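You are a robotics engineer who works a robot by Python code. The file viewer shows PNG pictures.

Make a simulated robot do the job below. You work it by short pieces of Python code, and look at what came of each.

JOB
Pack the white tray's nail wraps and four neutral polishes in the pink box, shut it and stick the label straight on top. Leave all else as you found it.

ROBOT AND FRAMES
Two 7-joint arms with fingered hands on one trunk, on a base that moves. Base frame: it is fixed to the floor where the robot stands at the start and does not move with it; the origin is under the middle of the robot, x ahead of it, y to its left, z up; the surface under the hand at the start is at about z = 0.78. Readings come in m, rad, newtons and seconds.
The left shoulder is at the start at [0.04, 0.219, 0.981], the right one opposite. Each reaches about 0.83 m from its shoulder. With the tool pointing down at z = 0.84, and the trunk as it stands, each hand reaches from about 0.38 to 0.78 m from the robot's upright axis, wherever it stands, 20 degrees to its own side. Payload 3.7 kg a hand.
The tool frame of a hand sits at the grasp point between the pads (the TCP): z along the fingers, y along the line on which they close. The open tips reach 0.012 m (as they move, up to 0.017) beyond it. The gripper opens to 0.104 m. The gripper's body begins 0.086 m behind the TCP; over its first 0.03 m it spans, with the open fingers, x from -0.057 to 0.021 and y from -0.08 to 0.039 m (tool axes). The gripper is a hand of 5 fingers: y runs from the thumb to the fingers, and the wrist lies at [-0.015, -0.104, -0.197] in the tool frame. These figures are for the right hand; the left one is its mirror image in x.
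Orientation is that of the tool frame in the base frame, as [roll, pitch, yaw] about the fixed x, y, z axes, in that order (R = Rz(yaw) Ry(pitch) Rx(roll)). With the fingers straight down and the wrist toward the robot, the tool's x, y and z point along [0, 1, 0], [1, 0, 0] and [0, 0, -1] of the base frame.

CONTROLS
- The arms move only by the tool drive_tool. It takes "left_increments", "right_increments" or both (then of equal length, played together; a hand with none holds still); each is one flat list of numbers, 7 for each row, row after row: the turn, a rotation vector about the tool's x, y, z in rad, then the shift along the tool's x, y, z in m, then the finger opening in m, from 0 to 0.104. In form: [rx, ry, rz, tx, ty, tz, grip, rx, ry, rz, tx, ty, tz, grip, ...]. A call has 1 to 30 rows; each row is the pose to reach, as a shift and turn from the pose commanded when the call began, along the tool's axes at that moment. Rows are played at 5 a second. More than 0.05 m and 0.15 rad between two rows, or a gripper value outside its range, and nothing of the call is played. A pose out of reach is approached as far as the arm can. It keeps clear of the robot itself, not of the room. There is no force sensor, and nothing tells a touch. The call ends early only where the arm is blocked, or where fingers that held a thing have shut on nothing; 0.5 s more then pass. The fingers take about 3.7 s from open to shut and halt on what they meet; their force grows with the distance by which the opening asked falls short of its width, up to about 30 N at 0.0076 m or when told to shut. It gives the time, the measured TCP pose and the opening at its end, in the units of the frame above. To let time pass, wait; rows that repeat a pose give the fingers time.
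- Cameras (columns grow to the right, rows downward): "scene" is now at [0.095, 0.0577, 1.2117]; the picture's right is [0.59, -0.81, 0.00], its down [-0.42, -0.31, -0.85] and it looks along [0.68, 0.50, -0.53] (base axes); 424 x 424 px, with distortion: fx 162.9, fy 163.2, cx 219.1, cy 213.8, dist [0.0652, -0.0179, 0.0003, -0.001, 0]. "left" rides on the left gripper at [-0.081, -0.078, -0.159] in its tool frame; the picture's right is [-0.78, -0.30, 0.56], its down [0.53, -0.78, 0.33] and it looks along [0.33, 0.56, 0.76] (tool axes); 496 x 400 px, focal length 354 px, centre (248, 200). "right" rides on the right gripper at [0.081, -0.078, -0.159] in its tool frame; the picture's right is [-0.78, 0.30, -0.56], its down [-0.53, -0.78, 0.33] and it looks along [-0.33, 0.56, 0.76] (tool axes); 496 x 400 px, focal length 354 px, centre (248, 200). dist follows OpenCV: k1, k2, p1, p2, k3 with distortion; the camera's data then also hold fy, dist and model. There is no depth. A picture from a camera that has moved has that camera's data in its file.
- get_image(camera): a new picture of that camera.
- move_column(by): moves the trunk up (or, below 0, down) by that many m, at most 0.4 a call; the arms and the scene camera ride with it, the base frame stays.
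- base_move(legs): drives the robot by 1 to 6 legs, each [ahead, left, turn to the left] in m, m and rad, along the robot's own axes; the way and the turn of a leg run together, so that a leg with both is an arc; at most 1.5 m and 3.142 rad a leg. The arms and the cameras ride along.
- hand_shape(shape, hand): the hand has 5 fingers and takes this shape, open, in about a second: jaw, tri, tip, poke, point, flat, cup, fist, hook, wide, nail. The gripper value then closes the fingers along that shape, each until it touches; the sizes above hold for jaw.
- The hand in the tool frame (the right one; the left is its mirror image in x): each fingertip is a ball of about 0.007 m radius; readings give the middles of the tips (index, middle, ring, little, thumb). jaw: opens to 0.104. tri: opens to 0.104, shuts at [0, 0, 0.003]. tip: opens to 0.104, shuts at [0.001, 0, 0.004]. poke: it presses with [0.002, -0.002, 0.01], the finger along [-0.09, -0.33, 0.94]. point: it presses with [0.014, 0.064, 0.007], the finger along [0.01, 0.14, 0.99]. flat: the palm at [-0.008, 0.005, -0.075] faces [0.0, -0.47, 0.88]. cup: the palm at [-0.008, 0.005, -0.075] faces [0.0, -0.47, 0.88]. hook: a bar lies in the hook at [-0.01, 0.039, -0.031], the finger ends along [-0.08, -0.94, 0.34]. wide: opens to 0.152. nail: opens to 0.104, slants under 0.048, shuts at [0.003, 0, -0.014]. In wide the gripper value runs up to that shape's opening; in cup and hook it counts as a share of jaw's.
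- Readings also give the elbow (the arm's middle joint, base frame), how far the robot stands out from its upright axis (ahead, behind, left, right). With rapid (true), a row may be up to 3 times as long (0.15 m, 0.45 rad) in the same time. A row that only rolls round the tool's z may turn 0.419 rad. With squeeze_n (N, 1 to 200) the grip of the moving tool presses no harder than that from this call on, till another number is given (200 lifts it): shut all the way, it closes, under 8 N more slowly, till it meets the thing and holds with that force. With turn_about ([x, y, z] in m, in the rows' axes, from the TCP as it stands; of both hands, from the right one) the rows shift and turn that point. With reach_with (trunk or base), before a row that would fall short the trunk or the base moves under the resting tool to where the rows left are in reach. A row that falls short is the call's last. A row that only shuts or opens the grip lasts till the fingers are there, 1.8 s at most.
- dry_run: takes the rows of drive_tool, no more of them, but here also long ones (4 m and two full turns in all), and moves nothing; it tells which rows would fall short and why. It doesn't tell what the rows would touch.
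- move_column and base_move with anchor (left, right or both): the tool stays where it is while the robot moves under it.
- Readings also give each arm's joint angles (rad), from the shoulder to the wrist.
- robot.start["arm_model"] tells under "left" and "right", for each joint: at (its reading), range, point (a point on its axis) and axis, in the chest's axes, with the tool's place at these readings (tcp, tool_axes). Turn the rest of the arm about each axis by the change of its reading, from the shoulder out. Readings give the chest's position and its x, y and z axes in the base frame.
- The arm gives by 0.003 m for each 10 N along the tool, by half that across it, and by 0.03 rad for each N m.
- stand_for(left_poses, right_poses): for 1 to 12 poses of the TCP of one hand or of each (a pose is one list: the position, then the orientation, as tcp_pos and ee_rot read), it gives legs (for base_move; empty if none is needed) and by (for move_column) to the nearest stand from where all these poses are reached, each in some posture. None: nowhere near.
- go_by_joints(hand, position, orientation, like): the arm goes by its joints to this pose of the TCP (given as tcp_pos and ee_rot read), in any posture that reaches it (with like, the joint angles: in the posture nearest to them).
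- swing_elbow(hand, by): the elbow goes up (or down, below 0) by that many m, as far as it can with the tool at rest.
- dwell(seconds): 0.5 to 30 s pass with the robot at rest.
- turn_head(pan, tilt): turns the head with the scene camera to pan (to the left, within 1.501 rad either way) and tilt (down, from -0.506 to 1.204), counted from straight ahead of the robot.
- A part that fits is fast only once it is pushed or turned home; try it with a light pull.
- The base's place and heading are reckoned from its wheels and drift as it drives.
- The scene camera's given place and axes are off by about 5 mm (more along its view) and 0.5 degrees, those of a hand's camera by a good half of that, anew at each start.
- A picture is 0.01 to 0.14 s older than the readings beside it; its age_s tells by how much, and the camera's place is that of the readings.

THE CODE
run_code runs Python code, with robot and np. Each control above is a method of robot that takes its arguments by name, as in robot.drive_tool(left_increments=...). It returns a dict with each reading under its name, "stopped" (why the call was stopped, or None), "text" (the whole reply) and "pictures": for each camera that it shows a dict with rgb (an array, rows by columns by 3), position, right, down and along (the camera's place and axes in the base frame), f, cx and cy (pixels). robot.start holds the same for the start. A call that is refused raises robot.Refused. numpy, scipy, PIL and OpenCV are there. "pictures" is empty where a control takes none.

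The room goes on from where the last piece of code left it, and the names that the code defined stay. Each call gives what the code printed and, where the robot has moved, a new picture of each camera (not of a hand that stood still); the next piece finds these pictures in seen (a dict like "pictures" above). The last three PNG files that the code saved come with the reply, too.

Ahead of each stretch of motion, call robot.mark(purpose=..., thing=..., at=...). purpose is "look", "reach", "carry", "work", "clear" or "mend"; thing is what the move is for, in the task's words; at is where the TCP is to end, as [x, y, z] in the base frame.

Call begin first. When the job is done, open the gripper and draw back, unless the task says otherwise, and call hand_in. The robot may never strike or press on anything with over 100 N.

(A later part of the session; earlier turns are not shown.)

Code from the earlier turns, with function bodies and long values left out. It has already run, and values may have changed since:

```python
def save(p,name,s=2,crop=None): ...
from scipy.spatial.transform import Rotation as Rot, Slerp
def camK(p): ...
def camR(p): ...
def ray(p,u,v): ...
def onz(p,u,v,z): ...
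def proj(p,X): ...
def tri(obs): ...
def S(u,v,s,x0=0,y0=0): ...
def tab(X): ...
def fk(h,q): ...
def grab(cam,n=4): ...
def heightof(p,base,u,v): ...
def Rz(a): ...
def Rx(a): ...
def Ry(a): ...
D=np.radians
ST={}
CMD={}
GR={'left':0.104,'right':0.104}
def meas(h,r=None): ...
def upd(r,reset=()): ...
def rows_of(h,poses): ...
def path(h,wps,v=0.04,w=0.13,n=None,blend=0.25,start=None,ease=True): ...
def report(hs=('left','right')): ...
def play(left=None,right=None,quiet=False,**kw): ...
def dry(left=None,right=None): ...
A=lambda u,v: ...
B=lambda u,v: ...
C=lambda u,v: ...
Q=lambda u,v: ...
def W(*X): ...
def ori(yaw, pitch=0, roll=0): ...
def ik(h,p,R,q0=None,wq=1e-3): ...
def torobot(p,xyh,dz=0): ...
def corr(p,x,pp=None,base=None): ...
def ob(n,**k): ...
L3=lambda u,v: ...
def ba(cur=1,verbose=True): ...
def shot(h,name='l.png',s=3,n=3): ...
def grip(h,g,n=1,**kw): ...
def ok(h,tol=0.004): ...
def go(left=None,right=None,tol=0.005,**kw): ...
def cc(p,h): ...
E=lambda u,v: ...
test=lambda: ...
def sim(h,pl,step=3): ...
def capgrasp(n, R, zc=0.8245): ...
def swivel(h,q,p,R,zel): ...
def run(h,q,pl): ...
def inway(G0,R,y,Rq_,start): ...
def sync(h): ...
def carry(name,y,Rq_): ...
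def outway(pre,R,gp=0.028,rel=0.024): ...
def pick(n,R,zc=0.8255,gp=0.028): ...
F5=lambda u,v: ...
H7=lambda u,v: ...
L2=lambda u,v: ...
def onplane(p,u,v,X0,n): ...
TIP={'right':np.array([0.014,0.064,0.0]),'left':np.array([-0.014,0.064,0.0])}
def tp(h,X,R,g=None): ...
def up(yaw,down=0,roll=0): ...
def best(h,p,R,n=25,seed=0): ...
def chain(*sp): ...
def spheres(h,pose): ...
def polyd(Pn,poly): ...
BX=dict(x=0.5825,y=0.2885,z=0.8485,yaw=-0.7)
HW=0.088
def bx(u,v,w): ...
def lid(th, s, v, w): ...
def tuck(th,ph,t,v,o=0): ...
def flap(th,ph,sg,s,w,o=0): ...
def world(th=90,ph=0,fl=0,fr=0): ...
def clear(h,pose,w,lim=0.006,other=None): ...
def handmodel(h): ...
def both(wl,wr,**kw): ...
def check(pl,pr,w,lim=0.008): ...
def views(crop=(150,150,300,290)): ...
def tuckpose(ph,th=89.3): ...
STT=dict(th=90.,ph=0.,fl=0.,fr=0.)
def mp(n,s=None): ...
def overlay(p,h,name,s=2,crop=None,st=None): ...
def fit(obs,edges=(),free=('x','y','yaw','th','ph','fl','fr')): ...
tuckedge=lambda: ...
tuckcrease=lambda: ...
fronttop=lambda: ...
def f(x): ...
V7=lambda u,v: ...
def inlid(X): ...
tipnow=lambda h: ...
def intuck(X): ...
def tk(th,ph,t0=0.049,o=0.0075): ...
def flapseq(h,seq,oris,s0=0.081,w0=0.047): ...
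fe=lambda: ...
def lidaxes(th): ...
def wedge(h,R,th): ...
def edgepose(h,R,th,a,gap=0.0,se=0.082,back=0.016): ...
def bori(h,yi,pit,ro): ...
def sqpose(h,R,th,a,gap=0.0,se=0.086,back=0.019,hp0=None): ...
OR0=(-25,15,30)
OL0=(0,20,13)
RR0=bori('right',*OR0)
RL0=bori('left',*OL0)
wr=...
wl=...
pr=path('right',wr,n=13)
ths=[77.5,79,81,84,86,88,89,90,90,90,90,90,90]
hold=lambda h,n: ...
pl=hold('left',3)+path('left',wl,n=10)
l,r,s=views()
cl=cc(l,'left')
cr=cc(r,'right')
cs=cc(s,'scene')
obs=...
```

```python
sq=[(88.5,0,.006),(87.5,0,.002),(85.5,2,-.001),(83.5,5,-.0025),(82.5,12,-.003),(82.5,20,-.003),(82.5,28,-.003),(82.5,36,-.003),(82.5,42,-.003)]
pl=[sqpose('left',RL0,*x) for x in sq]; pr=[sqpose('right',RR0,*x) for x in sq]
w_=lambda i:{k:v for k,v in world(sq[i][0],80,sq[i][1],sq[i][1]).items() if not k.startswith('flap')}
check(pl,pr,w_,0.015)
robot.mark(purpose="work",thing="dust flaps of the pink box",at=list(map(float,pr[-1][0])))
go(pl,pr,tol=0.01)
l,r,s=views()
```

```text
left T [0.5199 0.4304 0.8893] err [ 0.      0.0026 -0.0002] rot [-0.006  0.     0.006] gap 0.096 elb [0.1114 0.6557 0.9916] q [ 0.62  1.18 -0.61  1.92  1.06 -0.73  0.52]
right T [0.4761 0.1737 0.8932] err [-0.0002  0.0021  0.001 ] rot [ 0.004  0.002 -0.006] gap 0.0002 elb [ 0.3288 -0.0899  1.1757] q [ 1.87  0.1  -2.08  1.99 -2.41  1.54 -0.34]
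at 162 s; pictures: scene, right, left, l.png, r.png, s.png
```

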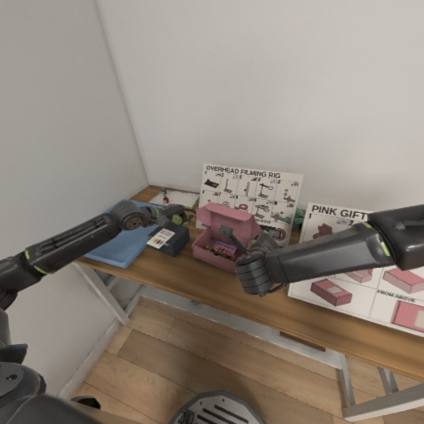

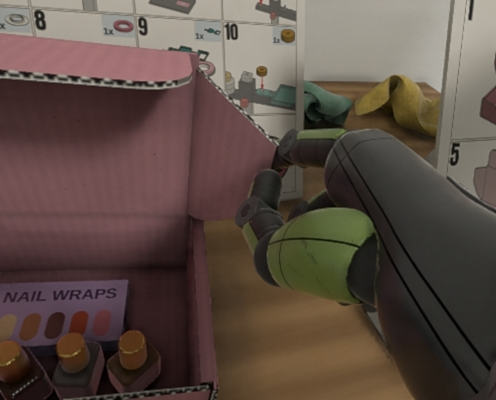

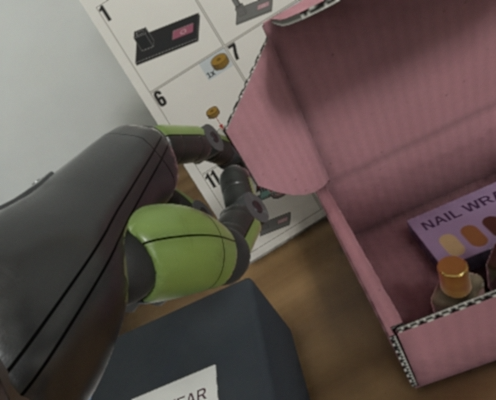

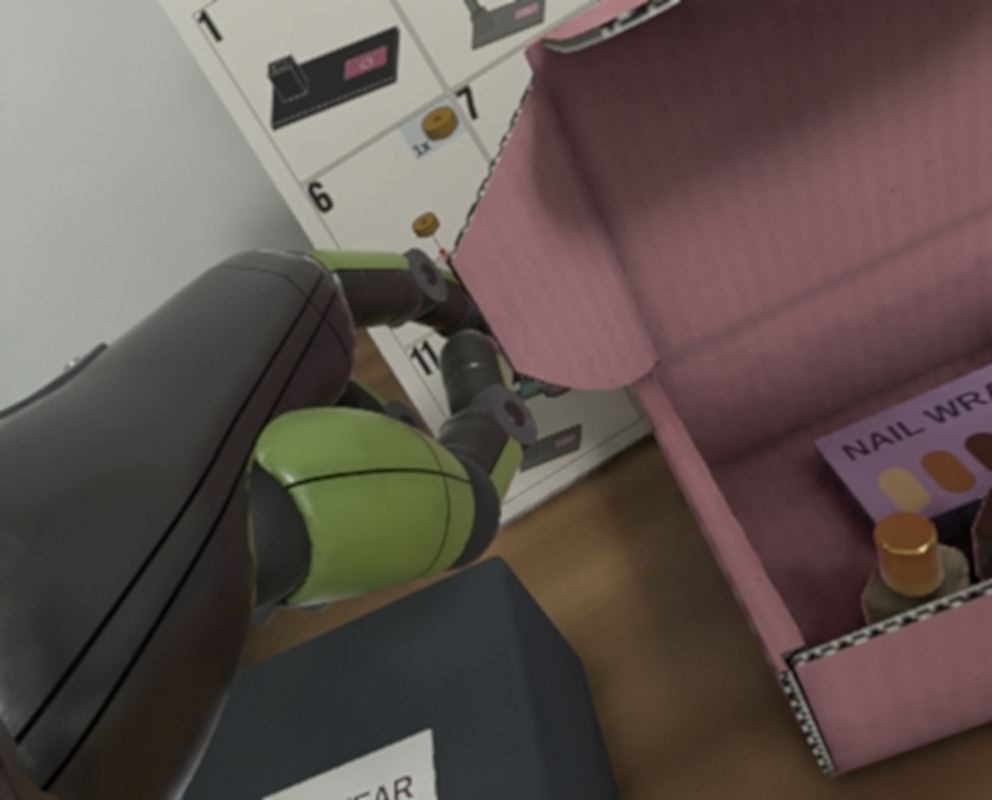

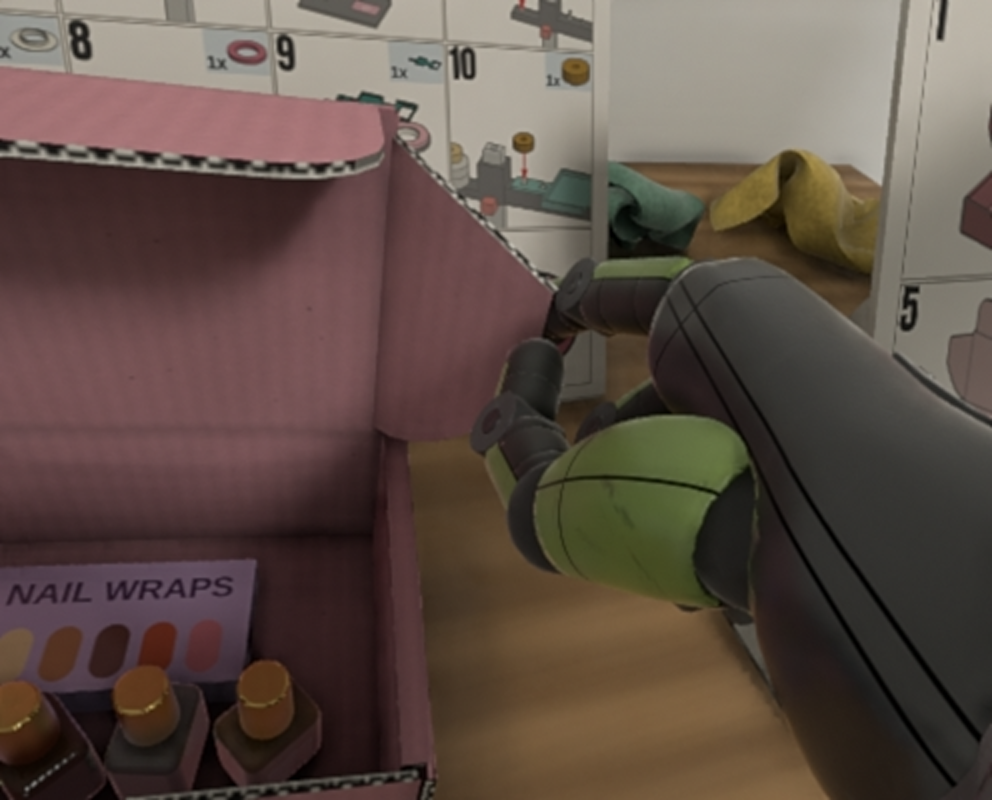

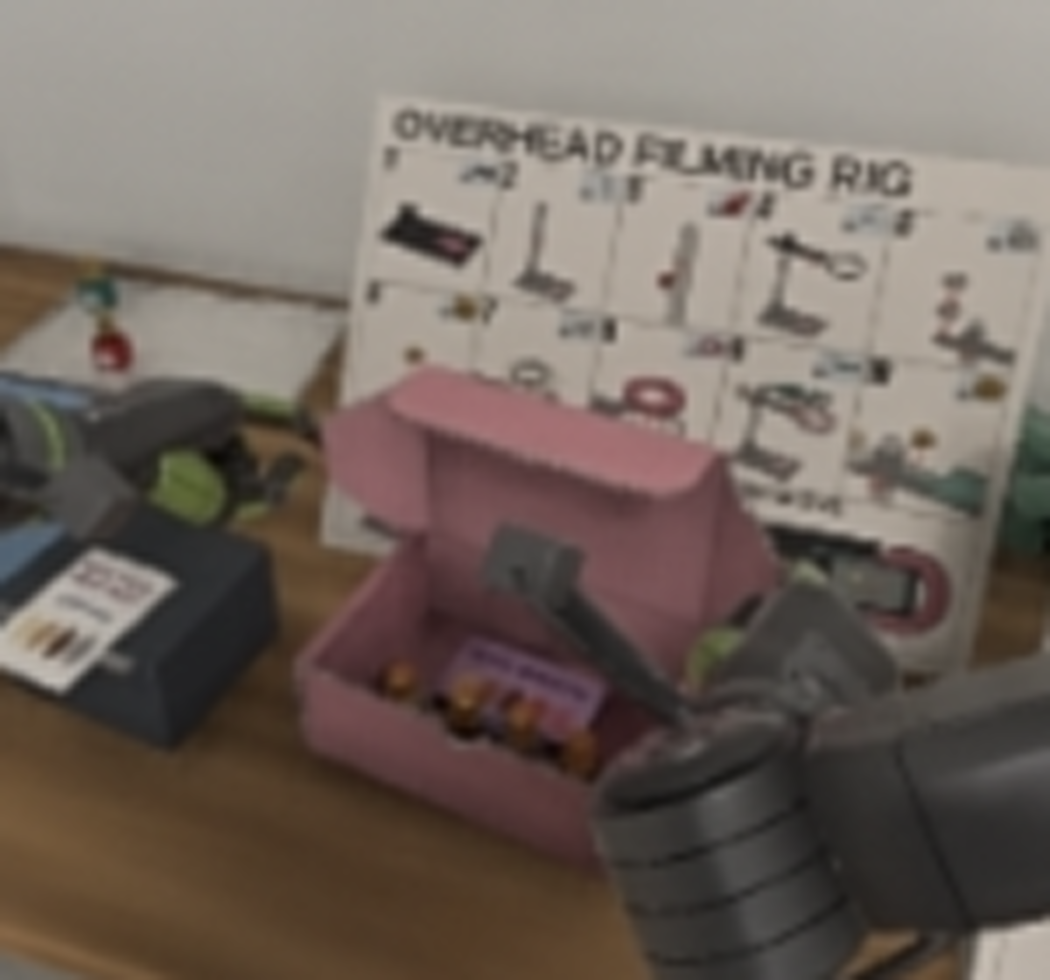

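```python
cl=cc(l,'left'); cr=cc(r,'right'); cs=cc(s,'scene')
obs=[(cl,'lidL',L2(527,47)),(cl,'flapL',L2(452,259)),(cl,'flapkL',L2(515,372)),(cl,'FtL',L2(783,662)),(cl,'FbL',L2(833,772)),
     (cr,'lidR',L2(396,109)),(cr,'flapR',L2(556,286)),(cr,'FtR',L2(432,772)),
     (cs,'FtL',V7(299,665))]
fit(obs,[(cr,tuckedge,L2(10,148)),(cr,tuckedge,L2(270,166)),(cl,tuckedge,L2(655,5)),(cl,fronttop,L2(985,589)),(cr,fronttop,L2(170,798))])
overlay(r,'right','r.png'); overlay(l,'left','l.png')
for h in ('left','right'): print(inlid(tipnow(h)), ST[h+'_fingertips'], clear(h,meas(h),world(**STT),0.012))
```

```text
{'x': 0.5807, 'y': 0.2719, 'yaw': -10.0303, 'th': 88.4988, 'ph': 79.6208, 'fl': 42.1489, 'fr': 41.5887} res [-2.5  0.8 -0.9 -0.4  1.2 -1.3  0.   2.9 -0.8  0.3  0.6  1.9 -0.1 -0.2  4.6 -0.4 -0.3 -0.8  0.4  1.1 -1.9 -2.4 -0.1]
[0.0655 0.132  0.0295] [[-0.0146, 0.0609, 0.0001], [0.0101, -0.0075, -0.0571], [0.0236, -0.0102, -0.0618], [0.0371, -0.01, -0.0667], [-0.018, 0.0311, -0.0275]] {'tip-flapL': 2, 'index-flapL': -2}
[ 0.0682 -0.128   0.0257] [[0.0148, 0.0623, 0.0004], [-0.01, -0.0071, -0.0565], [-0.025, -0.0103, -0.0626], [-0.0365, -0.0097, -0.0671], [0.0165, 0.0299, -0.0269]] {'tip-flapR': 1, 'index-flapR': -5}
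at 162 s; pictures: r.png, l.png
```

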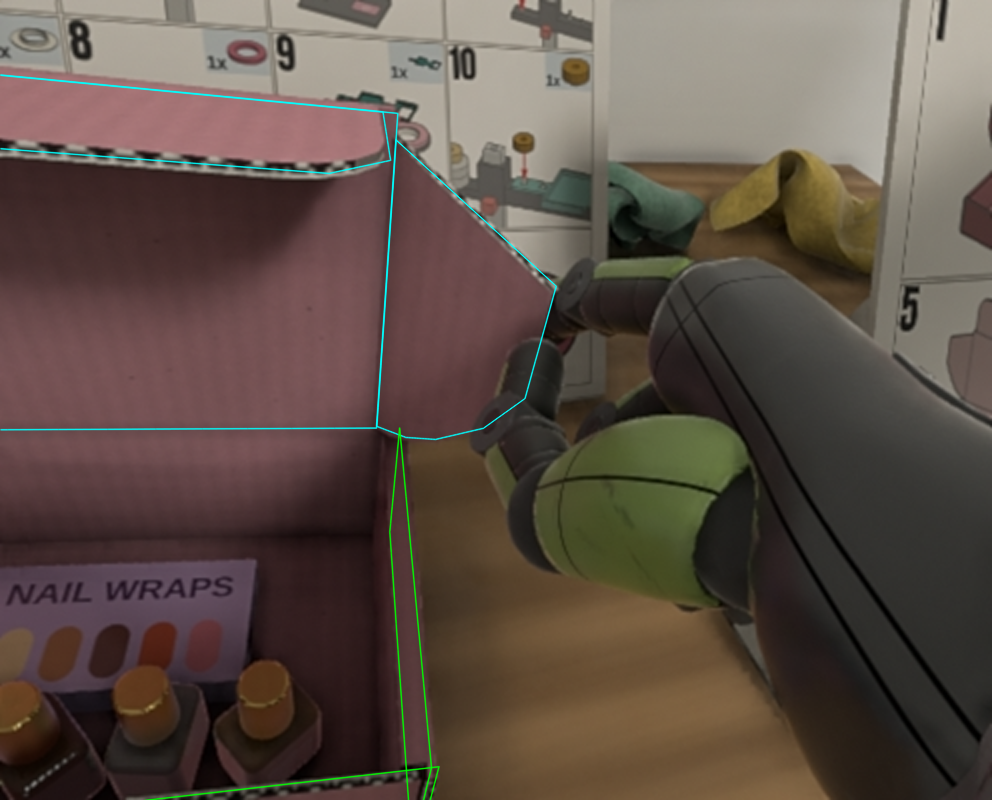

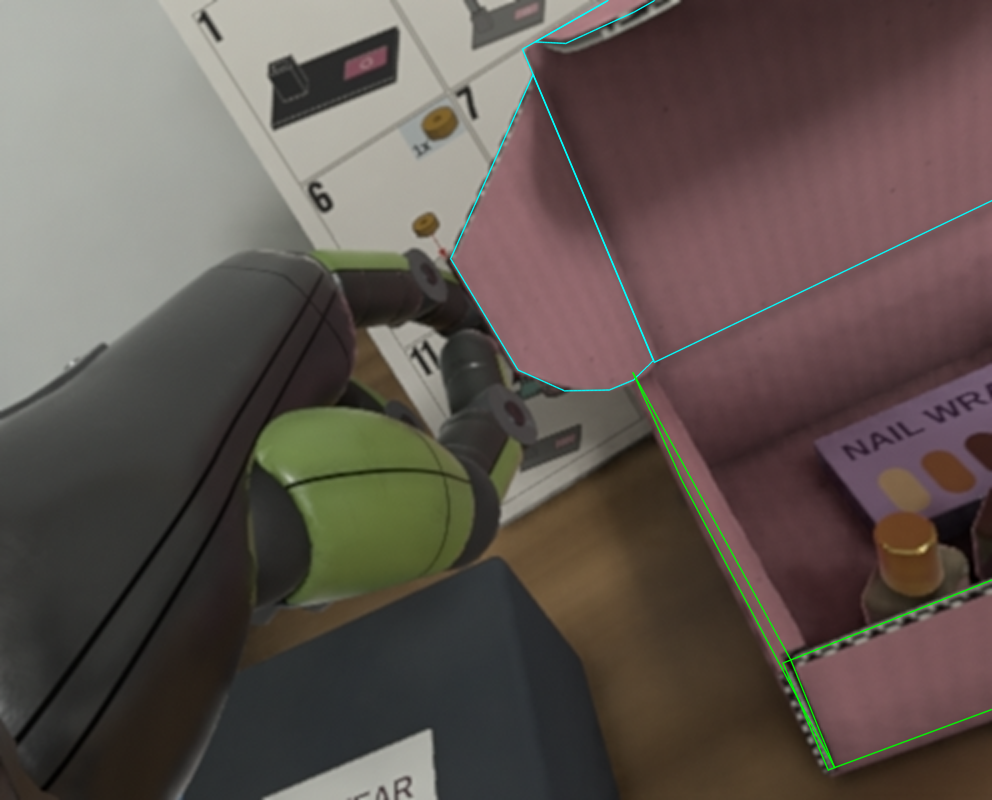

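```python
B1=dict(BX); B2=dict(x=0.582,y=0.286,z=0.8485,yaw=-1.0)
def setB(f):
    for k in B1: BX[k]=B1[k]*(1-f)+B2[k]*f
def cmdtip(h): return tab(CMD[h][0]+CMD[h][1]@TIP[h])
def inflap(h,X,a):
    sg=1 if h=='left' else -1; s_,v_,w_=inlid(X); v_=sg*v_-HW
    return np.array([s_,v_*np.cos(D(a))+w_*np.sin(D(a)),v_*np.sin(D(a))-w_*np.cos(D(a))])
c0={h:inflap(h,cmdtip(h),42) for h in ('left','right')}; print(c0)
c1={'left':np.array([0.066,0.047,0.0070]),'right':np.array([0.067,0.044,0.0075])}
O0={'left':np.array(OL0,float),'right':np.array(OR0,float)}; O1={'left':np.array([8,16,15.]),'right':np.array([-4,12,18.])}
seq=[(88.5,46),(88.3,52),(88,59),(88,66),(87.5,73),(87,80),(86.5,86),(86,92),(85,96),(83.5,98)]
pl=[];pr=[];WS=[]
for th,a in seq:
    setB(np.interp(a,[52,98],[0,1])); WS.append(world(th,80,a,a))
    for h,ps,sg in (('left',pl,1),('right',pr,-1)):
        f=np.interp(a,[42,68],[0,1]); c=c0[h]*(1-f)+c1[h]*f; g=np.interp(a,[46,98],[0,1])
        ps.append(tp(h,flap(th,a,sg,*c),bori(h,*(O0[h]*(1-g)+O1[h]*g))))
check(pl,pr,lambda i:WS[i],0.012)
dry(pl,pr)
setB(1)
for th in (70,55,42):
    P={h:tp(h,flap(th,95,sg,*c1[h]),bori(h,*O1[h])) for h,sg in (('left',1),('right',-1))}
    print(th,clear('left',P['left'],world(th,80,95,95),0.02),clear('right',P['right'],world(th,80,95,95),0.02,P['left']))
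    for h in P:
        q,e,pts=ik(h,*P[h][:2]); print('    ',q.round(2),round(e,4),pts[3].round(2))
setB(0)
```

```text
{'left': array([0.0666, 0.0485, 0.0083]), 'right': array([0.0676, 0.0481, 0.011 ])}
0 L {'tip-flapL': 0, 'index-flapL': -4} R {'tip-flapR': 2, 'index-flapR': -3}
1 L {'tip-flapL': -1, 'index-flapL': -3} R {'tip-flapR': 1, 'index-flapR': -2}
2 L {'tip-flapL': -1, 'index-flapL': -2} R {'tip-flapR': 0, 'index-flapR': -1, 'thumb-flapR': 12}
3 L {'tip-flapL': -1, 'index-flapL': -1} R {'tip-flapR': -1, 'index-flapR': -1, 'thumb-flapR': 11}
4 L {'tip-flapL': -1, 'index-flapL': 0} R {'tip-flapR': -1, 'index-flapR': 0, 'thumb-flapR': 11}
5 L {'tip-flapL': -1, 'index-flapL': 1} R {'tip-flapR': -1, 'index-flapR': 1, 'thumb-flapR': 11}
6 L {'tip-flapL': -1, 'index-flapL': 1} R {'tip-flapR': -1, 'index-flapR': 1, 'thumb-flapR': 12}
7 L {'tip-flapL': -1, 'index-flapL': 2} R {'tip-flapR': -1, 'index-flapR': 2}
8 L {'tip-flapL': -1, 'index-flapL': 2} R {'tip-flapR': -1, 'index-flapR': 2}
9 L {'tip-flapL': -1, 'index-flapL': 2} R {'tip-flapR': -1, 'index-flapR': 2}
every row is in reach
left fingertips at the last pose, as now bent (base frame): [[0.428, 0.482, 0.909], [0.347, 0.517, 0.936], [0.342, 0.531, 0.937], [0.341, 0.545, 0.938], [0.392, 0.485, 0.926]]
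right fingertips at the last pose, as now bent (base frame): [[0.468, 0.312, 0.909], [0.398, 0.26, 0.941], [0.397, 0.244, 0.941], [0.399, 0.231, 0.941], [0.433, 0.301, 0.929]]
70 {'tip-flapL': -1, 'index-flapL': 2, 'thumb-flapL': 14} {'tip-flapR': -1, 'index-flapR': 2, 'thumb-flapR': 7, 'hands cam/cam': 102}
     [ 0.49  1.28 -0.59  2.13  0.95 -0.74  0.75] 0.0 [0.08 0.66 1.01]
     [ 1.96  0.19 -2.15  2.04 -2.45  1.13 -0.74] 0.0 [ 0.31 -0.12  1.2 ]
55 {'tip-flapL': -1, 'tip-wallL': 19, 'index-flapL': 2, 'thumb-flapL': 9, 'curl-disp': 14} {'tip-flapR': -1, 'index-tuck': 16, 'index-flapR': 2, 'thumb-flapR': 4, 'hands cam/cam': 102}
     [ 0.41  1.3  -0.59  2.15  0.88 -0.68  0.8 ] 0.0 [0.08 0.67 1.01]
     [ 1.93  0.17 -2.18  2.06 -2.51  1.16 -0.68] 0.0 [ 0.32 -0.11  1.19]
42 {'tip-flapL': -1, 'tip-wallL': 2, 'index-flapL': 2, 'index-wallL': 8, 'thumb-flapL': 8, 'thumb-front': 15, 'thumb-wallL': 16, 'curl-disp': -1} {'tip-flapR': -1, 'tip-wallR': 5, 'index-tuck': 16, 'index-flapR': 1, 'index-wallR': 11, 'thumb-tuck': 16, 'thumb-flapR': 3, 'hands cam/cam': 102}
     [ 0.35  1.29 -0.58  2.14  0.82 -0.64  0.81] 0.0 [0.07 0.67 1.  ]
     [ 1.89  0.15 -2.21  2.06 -2.55  1.17 -0.63] 0.0 [ 0.32 -0.11  1.18]
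at 162 s; pictures: scene
```

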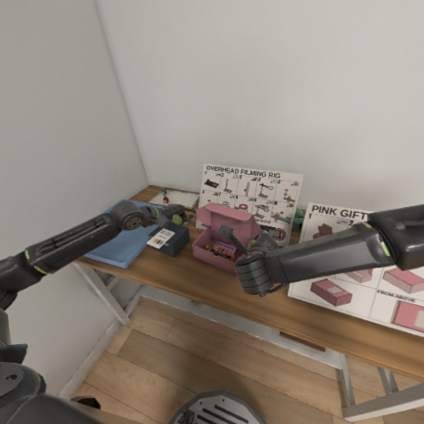

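```python
O1={'left':np.array([18,12,10.]),'right':np.array([5,10,15.])}
c1={'left':np.array([0.066,0.046,0.0070]),'right':np.array([0.067,0.045,0.0075])}
pl=[];pr=[];WS=[]
for th,a in seq:
    setB(np.interp(a,[52,98],[0,1])); WS.append(world(th,80,a,a))
    for h,ps,sg in (('left',pl,1),('right',pr,-1)):
        f=np.interp(a,[42,68],[0,1]); c=c0[h]*(1-f)+c1[h]*f; g=np.interp(a,[46,98],[0,1])
        ps.append(tp(h,flap(th,a,sg,*c),bori(h,*(O0[h]*(1-g)+O1[h]*g))))
check(pl,pr,lambda i:{k:v for k,v in WS[i].items() if not k.startswith('flap')},0.02)
robot.mark(purpose="work",thing="dust flaps of the pink box",at=list(map(float,pr[-1][0])))
go(pl,pr,tol=0.01)
l,r,s=views()
```

```text
left T [0.4754 0.4097 0.8926] err [-0.0002  0.001  -0.0005] rot [-0.001 -0.001  0.005] gap 0.096 elb [0.1136 0.6597 1.006 ] q [ 0.71  1.21 -0.64  2.    1.23 -0.91  0.39]
right T [0.4675 0.1795 0.8954] err [ 0.0013 -0.0004  0.0002] rot [ 0.002  0.003 -0.003] gap 0.0002 elb [ 0.3048 -0.1545  1.1993] q [ 1.97  0.31 -2.1   2.   -2.37  0.97 -1.04]
at 164 s; pictures: scene, right, left, l.png, r.png, s.png
```

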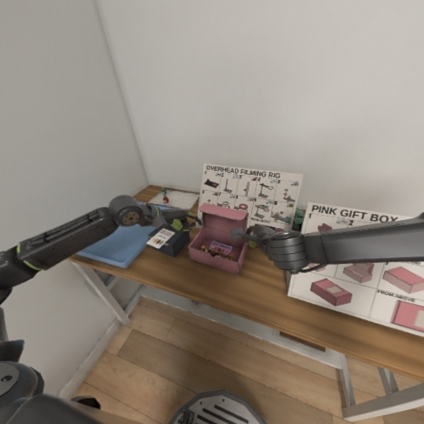

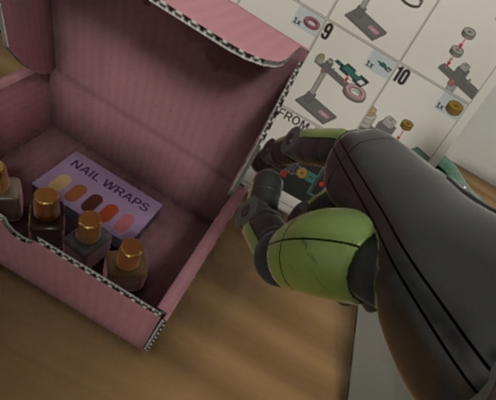

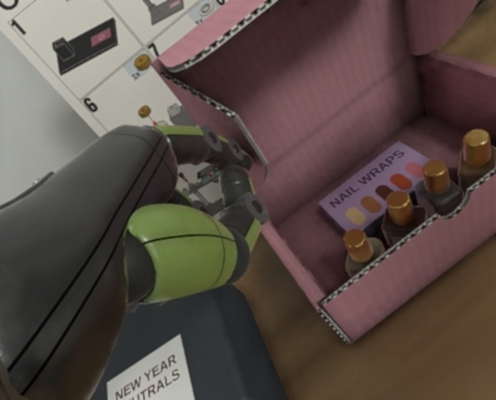

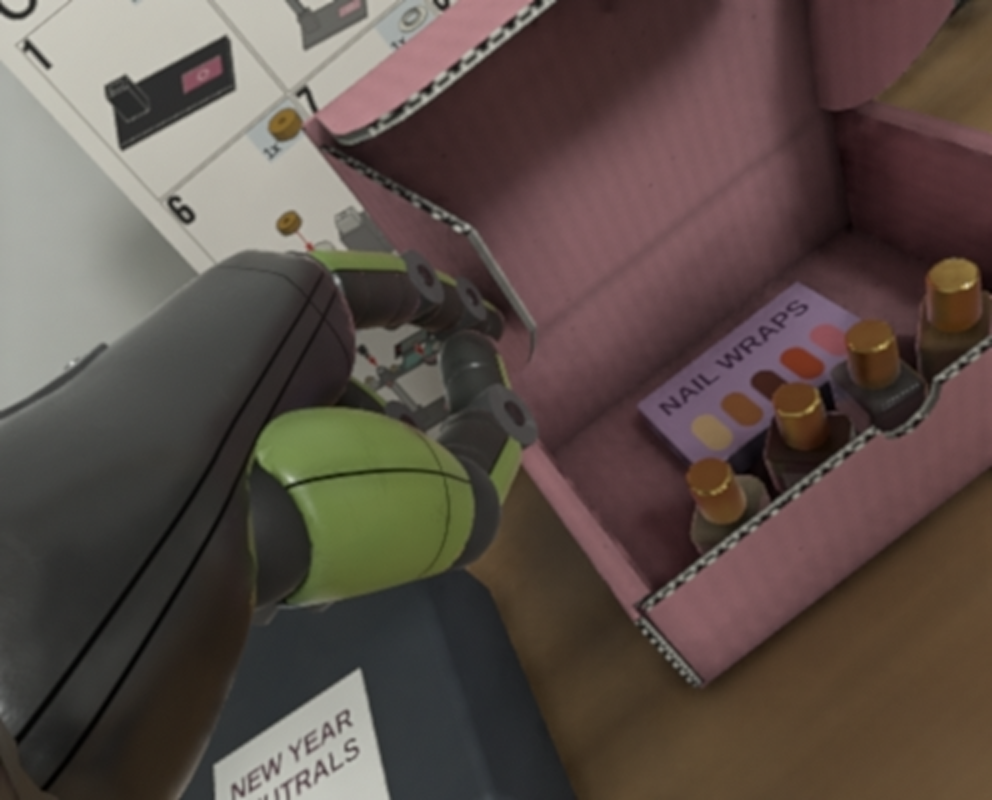

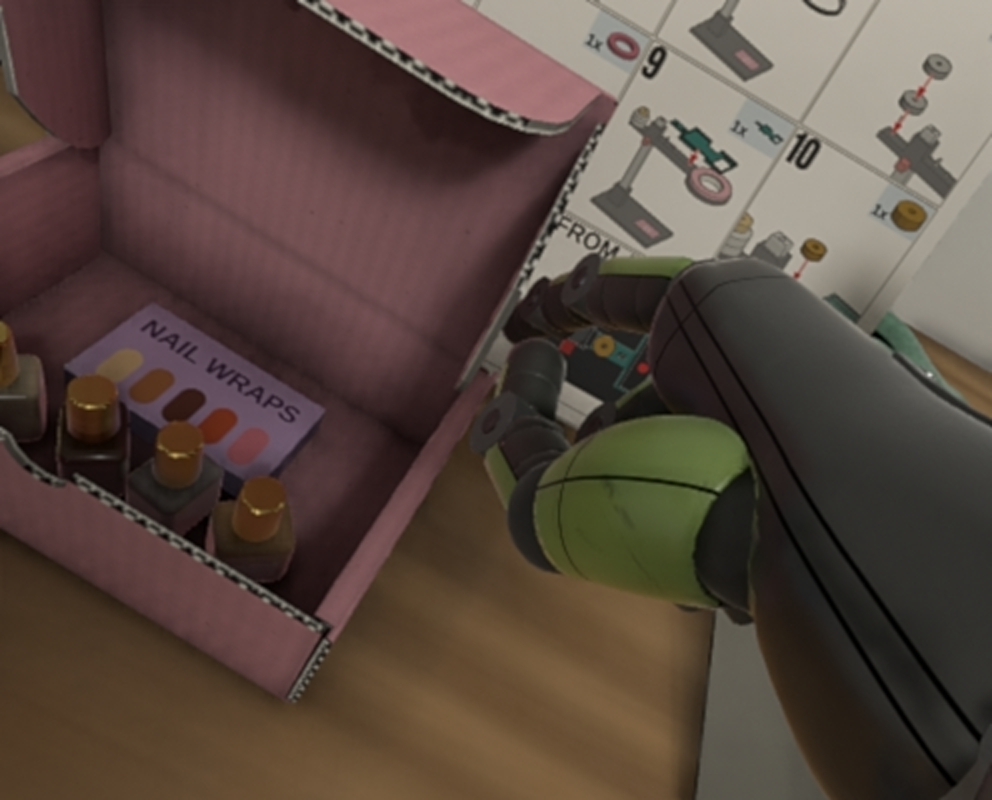

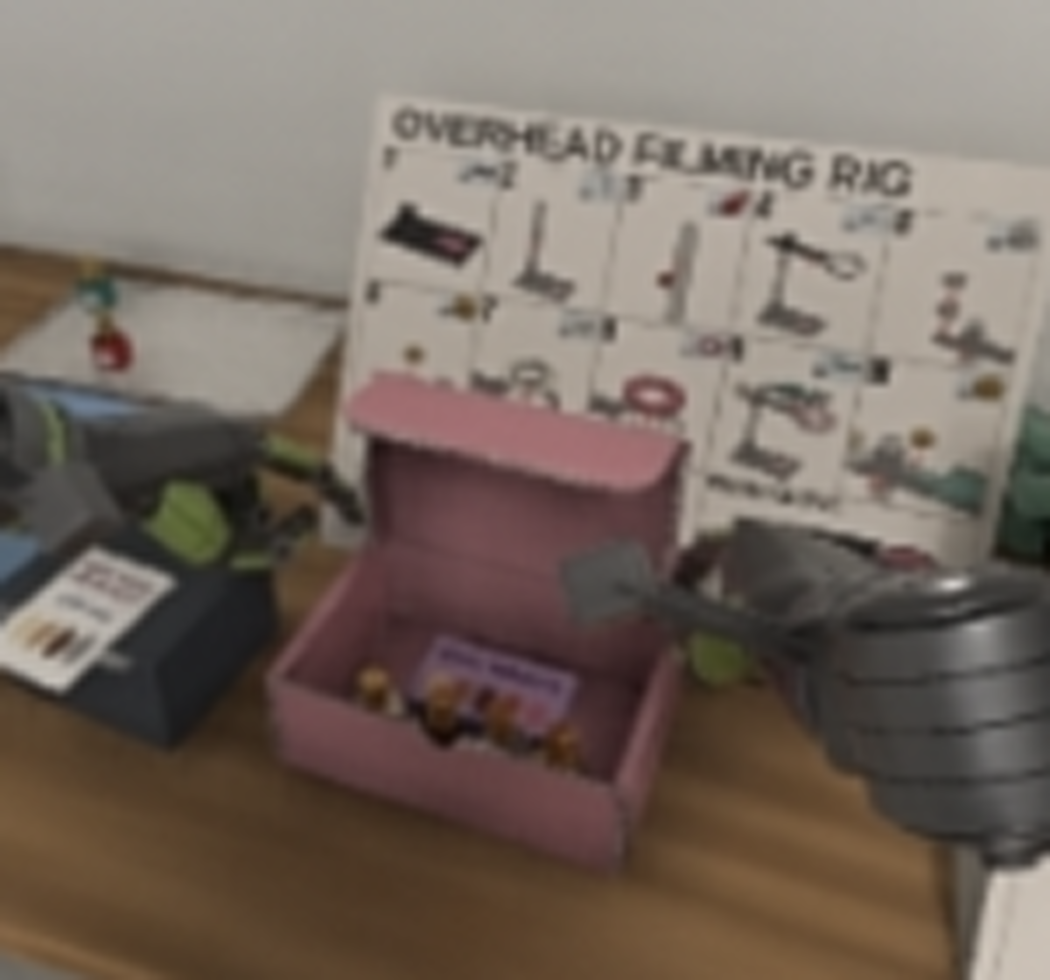

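```python
cl=cc(l,'left'); cr=cc(r,'right'); cs=cc(s,'scene')
STT.update(fl=98,fr=95,th=85)
obs=[(cl,'lidL',L2(303,121)),(cl,'flapL',L2(472,231)),(cl,'flapkL',L2(533,329)),(cl,'FtL',L2(637,612)),(cl,'FbL',L2(700,687)),(cl,'notchL',L2(873,430)),(cl,'notchR',L2(937,381)),
     (cr,'lidR',L2(616,100)),(cr,'flapR',L2(519,292)),(cr,'flapkR',L2(459,383)),(cr,'FtR',L2(330,634)),(cr,'FbR',L2(291,701)),(cr,'flapkL',L2(11,92)),(cr,'notchR',L2(75,478))]
fit(obs,[(cr,tuckedge,L2(315,4)),(cr,tuckedge,L2(480,105)),(cl,tuckedge,L2(540,4)),(cl,tuckedge,L2(420,98)),(cl,fronttop,L2(985,345))])
for h in ('left','right'): print(inlid(tipnow(h)), ST[h+'_fingertips'][0], clear(h,meas(h),world(**STT),0.012), inflap(h,cmdtip(h),STT['f'+h[0]]))
```

```text
{'x': 0.5767, 'y': 0.2945, 'yaw': -4.0322, 'th': 86.4695, 'ph': 79.088, 'fl': 109.1544, 'fr': 86.9251} res [-5.2  3.5 -4.   0.1 -2.8  0.8 -2.4  6.5 -1.5  2.9  0.   0.4 -0.1 -0.1  0.2  4.6 -1.2 -0.6  2.8 -0.1  4.7  4.1  2.8  1.5  6.3  7.1  2.7  2.9  2.5  3.1 -2.6
 -2.6 -0.6]
[0.0625 0.0785 0.051 ] [-0.0147, 0.0619, 0.0003] {'tip-flapL': -1, 'index-flapL': 3} [0.0634 0.0494 0.006 ]
[ 0.0645 -0.101   0.0368] [0.0136, 0.0642, -0.0007] {'tip-flapR': 2, 'index-flapR': 5, 'thumb-flapR': 11} [0.0639 0.039  0.0098]
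at 164 s; pictures: none, as the robot has not moved
```

```python
E_=[(cr,tuckedge,L2(315,4)),(cr,tuckedge,L2(480,105)),(cl,tuckedge,L2(540,4)),(cl,tuckedge,L2(420,98)),(cl,fronttop,L2(985,345))]
fit(obs,E_,free=('x','y','z','yaw','th','ph','fl','fr'))
overlay(r,'right','r.png'); overlay(l,'left','l.png'); save(r,'s.png',8,(190,110,310,240))
for h in ('left','right'): print(inlid(tipnow(h)), inflap(h,cmdtip(h),STT['f'+h[0]]))
```

```text
{'x': 0.5755, 'y': 0.2954, 'z': 0.8519, 'yaw': -3.8736, 'th': 85.1541, 'ph': 79.0571, 'fl': 109.7186, 'fr': 86.1975} res [-8.4  1.7 -3.6 -0.2 -2.7  0.6 -3.6  7.  -2.   3.8  0.6 -1.1  0.9 -2.   0.   1.1 -1.7 -0.1  2.6 -0.   4.3  3.1  2.2  1.1  2.4  5.2  0.   1.   3.1  3.6 -3.1
 -3.  -1.4]
[0.0602 0.0778 0.0483] [0.061  0.047  0.0049]
[ 0.0618 -0.1018  0.0346] [0.0613 0.0369 0.0103]
at 164 s; pictures: r.png, l.png, s.png
```

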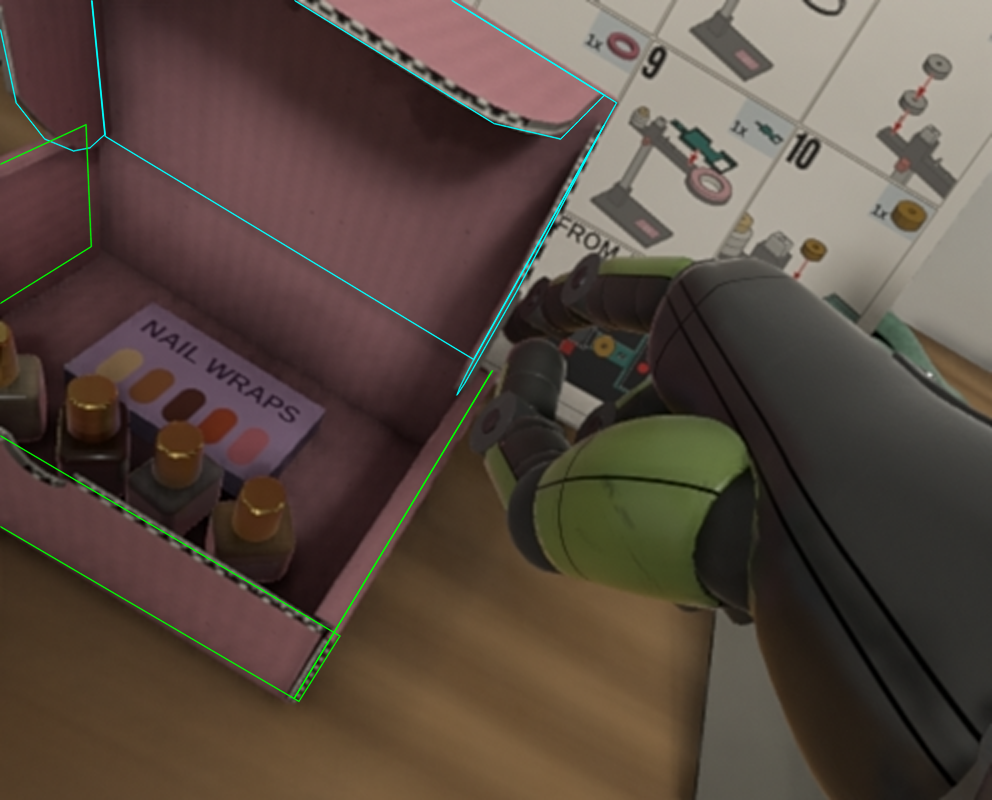

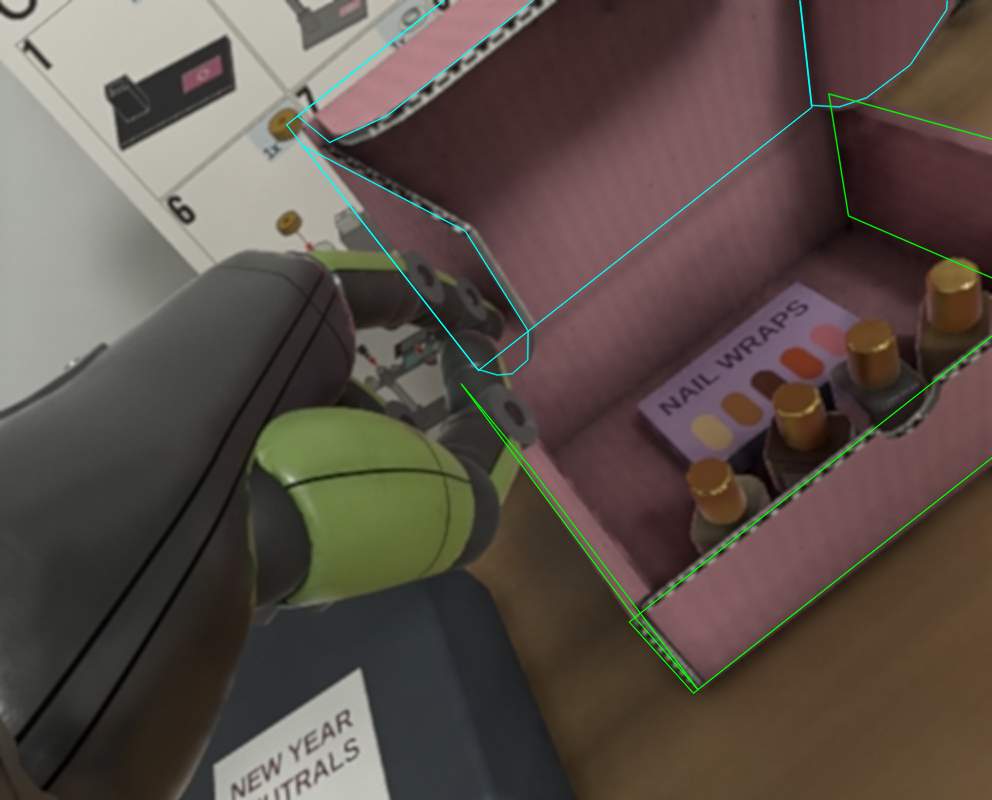

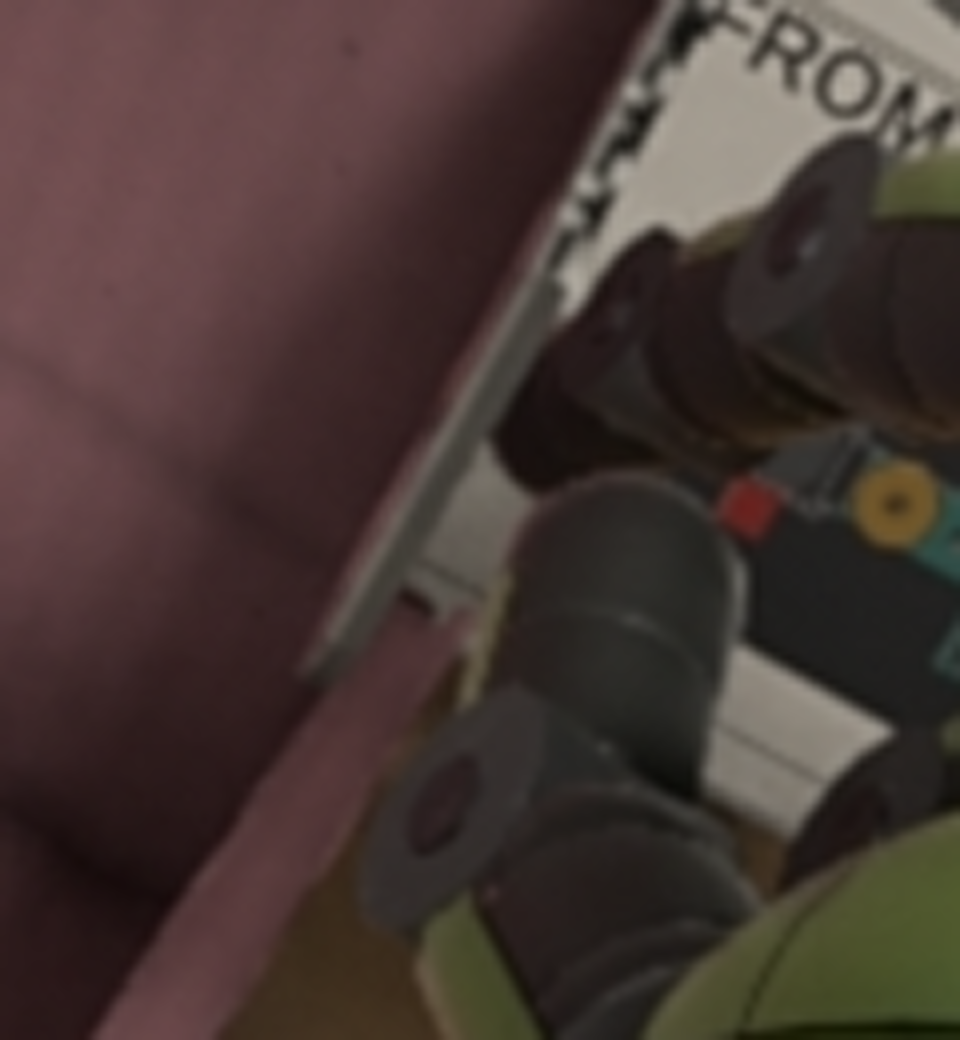

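```python
BX['z']=0.8485
for h,c in (('left',cl),('right',cr)):
    fit([o for o in obs if o[0] is c],[e for e in E_ if e[0] is c],free=('x','y','z','yaw','th','ph','f'+h[0]))
    print(h,inlid(cmdtip(h)))
BX['z']=0.8485; fit(obs,E_)
T0={h:inlid(cmdtip(h)) for h in ('left','right')}; th0=STT['th']; print(T0)
Rn={h:CMD[h][1] for h in T0}; Re={'left':bori('left',30,2,3),'right':bori('right',14,6,13)}
def slerp(A,B,f): return A@Rot.from_rotvec(f*Rot.from_matrix(A.T@B).as_rotvec()).as_matrix()
ths=[85.3,83,80,76,71,66,61,56,52,49,48]
pl=[];pr=[]
for th in ths:
    f=(th0-th)/(th0-ths[-1])
    for h,ps in (('left',pl),('right',pr)):
        T=T0[h].copy()
        if h=='right': T[1]+=np.interp(th,[78,th0],[0.0075,0])
        else: T[1]+=np.interp(th,[55,78],[0.004,0])
        ps.append(tp(h,lid(th,*T),slerp(Rn[h],Re[h],f)))
check(pl,pr,lambda i:world(ths[i],80,105,96),0.012)
dry(pl,pr)
```

```text
{'x': 0.5777, 'y': 0.2908, 'z': 0.8463, 'yaw': -4.8414, 'th': 86.4518, 'ph': 78.9667, 'fl': 108.2539} res [ 1.1  1.9 -0.5 -0.3 -0.1 -0.3 -1.3  2.5 -1.  -0.9  0.9 -0.9  0.9 -0.8  0.1 -0.1 -0.3]
left [0.0658 0.0804 0.0508]
{'x': 0.5764, 'y': 0.2959, 'z': 0.8522, 'yaw': -4.4983, 'th': 85.2592, 'ph': 78.0969, 'fr': 84.873} res [-0.5 -0.  -1.  -0.7  3.1 -0.3  1.4  1.6 -0.2 -0.1  0.4  1.8 -1.9 -1.9 -0.4  0.3]
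right [ 0.0609 -0.1016  0.0361]
{'x': 0.5767, 'y': 0.2945, 'yaw': -4.0316, 'th': 86.4693, 'ph': 79.0875, 'fl': 109.1566, 'fr': 86.9234} res [-5.2  3.5 -4.   0.1 -2.8  0.8 -2.4  6.5 -1.5  2.9  0.   0.4 -0.1 -0.1  0.2  4.6 -1.2 -0.6  2.8 -0.1  4.7  4.1  2.8  1.5  6.3  7.1  2.7  2.9  2.5  3.1 -2.6
 -2.6 -0.6]
{'left': array([0.0634, 0.0775, 0.0486]), 'right': array([ 0.0639, -0.0999,  0.0384])}
0 L {'tip-flapL': -6, 'index-flapL': -2} R {'tip-flapR': 7, 'index-flapR': 10}
1 L {'tip-flapL': -6, 'index-flapL': -2} R {'tip-flapR': 5, 'index-flapR': 8}
2 L {'tip-flapL': -6, 'index-flapL': -3} R {'tip-flapR': 2, 'index-flapR': 5}
3 L {'tip-flapL': -5, 'index-flapL': -3} R {'tip-flapR': 0, 'index-flapR': 3, 'thumb-flapR': 10}
4 L {'tip-flapL': -5, 'index-tuck': 10, 'index-flapL': -2} R {'tip-flapR': 0, 'index-flapR': 3, 'thumb-flapR': 10}
5 L {'tip-flapL': -4, 'index-tuck': 7, 'index-flapL': -2, 'thumb-flapL': 12} R {'tip-flapR': 0, 'index-flapR': 3, 'thumb-flapR': 9}
6 L {'tip-flapL': -3, 'index-tuck': 7, 'index-flapL': -1, 'thumb-flapL': 11} R {'tip-flapR': 0, 'index-flapR': 3, 'thumb-flapR': 9}
7 L {'tip-flapL': -2, 'index-tuck': 7, 'index-flapL': -1, 'thumb-flapL': 11} R {'tip-flapR': 0, 'index-flapR': 3, 'thumb-flapR': 9}
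8 L {'tip-flapL': -2, 'index-tuck': 7, 'index-flapL': -1, 'thumb-flapL': 11} R {'tip-flapR': 0, 'index-flapR': 3, 'thumb-flapR': 9}
9 L {'tip-flapL': -2, 'index-tuck': 6, 'index-flapL': -1, 'thumb-flapL': 10} R {'tip-flapR': 0, 'index-flapR': 3, 'thumb-flapR': 9}
10 L {'tip-flapL': -2, 'index-tuck': 6, 'index-flapL': -1, 'thumb-flapL': 10} R {'tip-flapR': 0, 'index-flapR': 3, 'thumb-flapR': 9}
every row is in reach
left fingertips at the last pose, as now bent (base frame): [[0.403, 0.485, 0.863], [0.347, 0.536, 0.917], [0.349, 0.551, 0.921], [0.354, 0.563, 0.925], [0.373, 0.495, 0.889]]
right fingertips at the last pose, as now bent (base frame): [[0.44, 0.314, 0.871], [0.384, 0.251, 0.913], [0.387, 0.235, 0.915], [0.392, 0.224, 0.916], [0.407, 0.297, 0.893]]
at 164 s; pictures: scene
```

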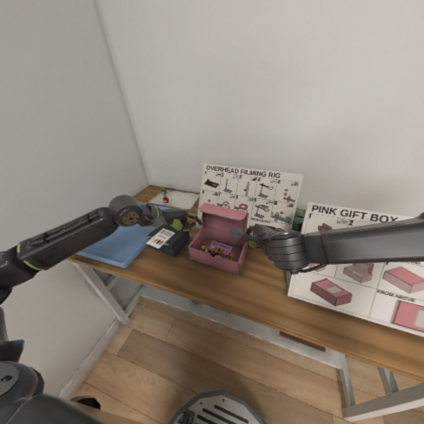

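```python
Re={'left':bori('left',32,3,6),'right':bori('right',14,6,13)}
pl=[];pr=[]
for th in ths:
    f=(th0-th)/(th0-ths[-1])
    for h,ps in (('left',pl),('right',pr)):
        T=T0[h].copy()
        if h=='right': T[1]+=np.interp(th,[78,th0],[0.008,0])
        else: T[1]+=np.interp(th,[55,78],[0.003,0])
        ps.append(tp(h,lid(th,*T),slerp(Rn[h],Re[h],f)))
check(pl,pr,lambda i:{k:v for k,v in world(ths[i],80,105,96).items() if not k.startswith('flap')},0.012)
robot.mark(purpose="work",thing="lid of the pink box",at=list(map(float,pr[-1][0])))
go(pl,pr,tol=0.012)
l,r,s=views()
```

```text
4 L {'index-tuck': 11} R {}
5 L {'index-tuck': 9} R {}
6 L {'index-tuck': 9} R {}
7 L {'index-tuck': 10} R {}
8 L {'index-tuck': 10} R {}
9 L {'index-tuck': 10} R {}
10 L {'index-tuck': 10} R {}
left T [0.4601 0.4288 0.8581] err [-0.0005 -0.0003 -0.0002] rot [-0.     0.     0.005] gap 0.096 elb [0.1261 0.6508 1.0049] q [ 0.78  1.17 -0.71  1.84  1.49 -1.06 -0.1 ]
right T [0.4397 0.1843 0.8605] err [0.0005 0.0009 0.    ] rot [0.002 0.001 0.   ] gap 0.0002 elb [ 0.3137 -0.1531  1.1882] q [ 1.92  0.3  -2.13  2.02 -2.39  0.91 -1.09]
at 167 s; pictures: scene, right, left, l.png, r.png, s.png
```

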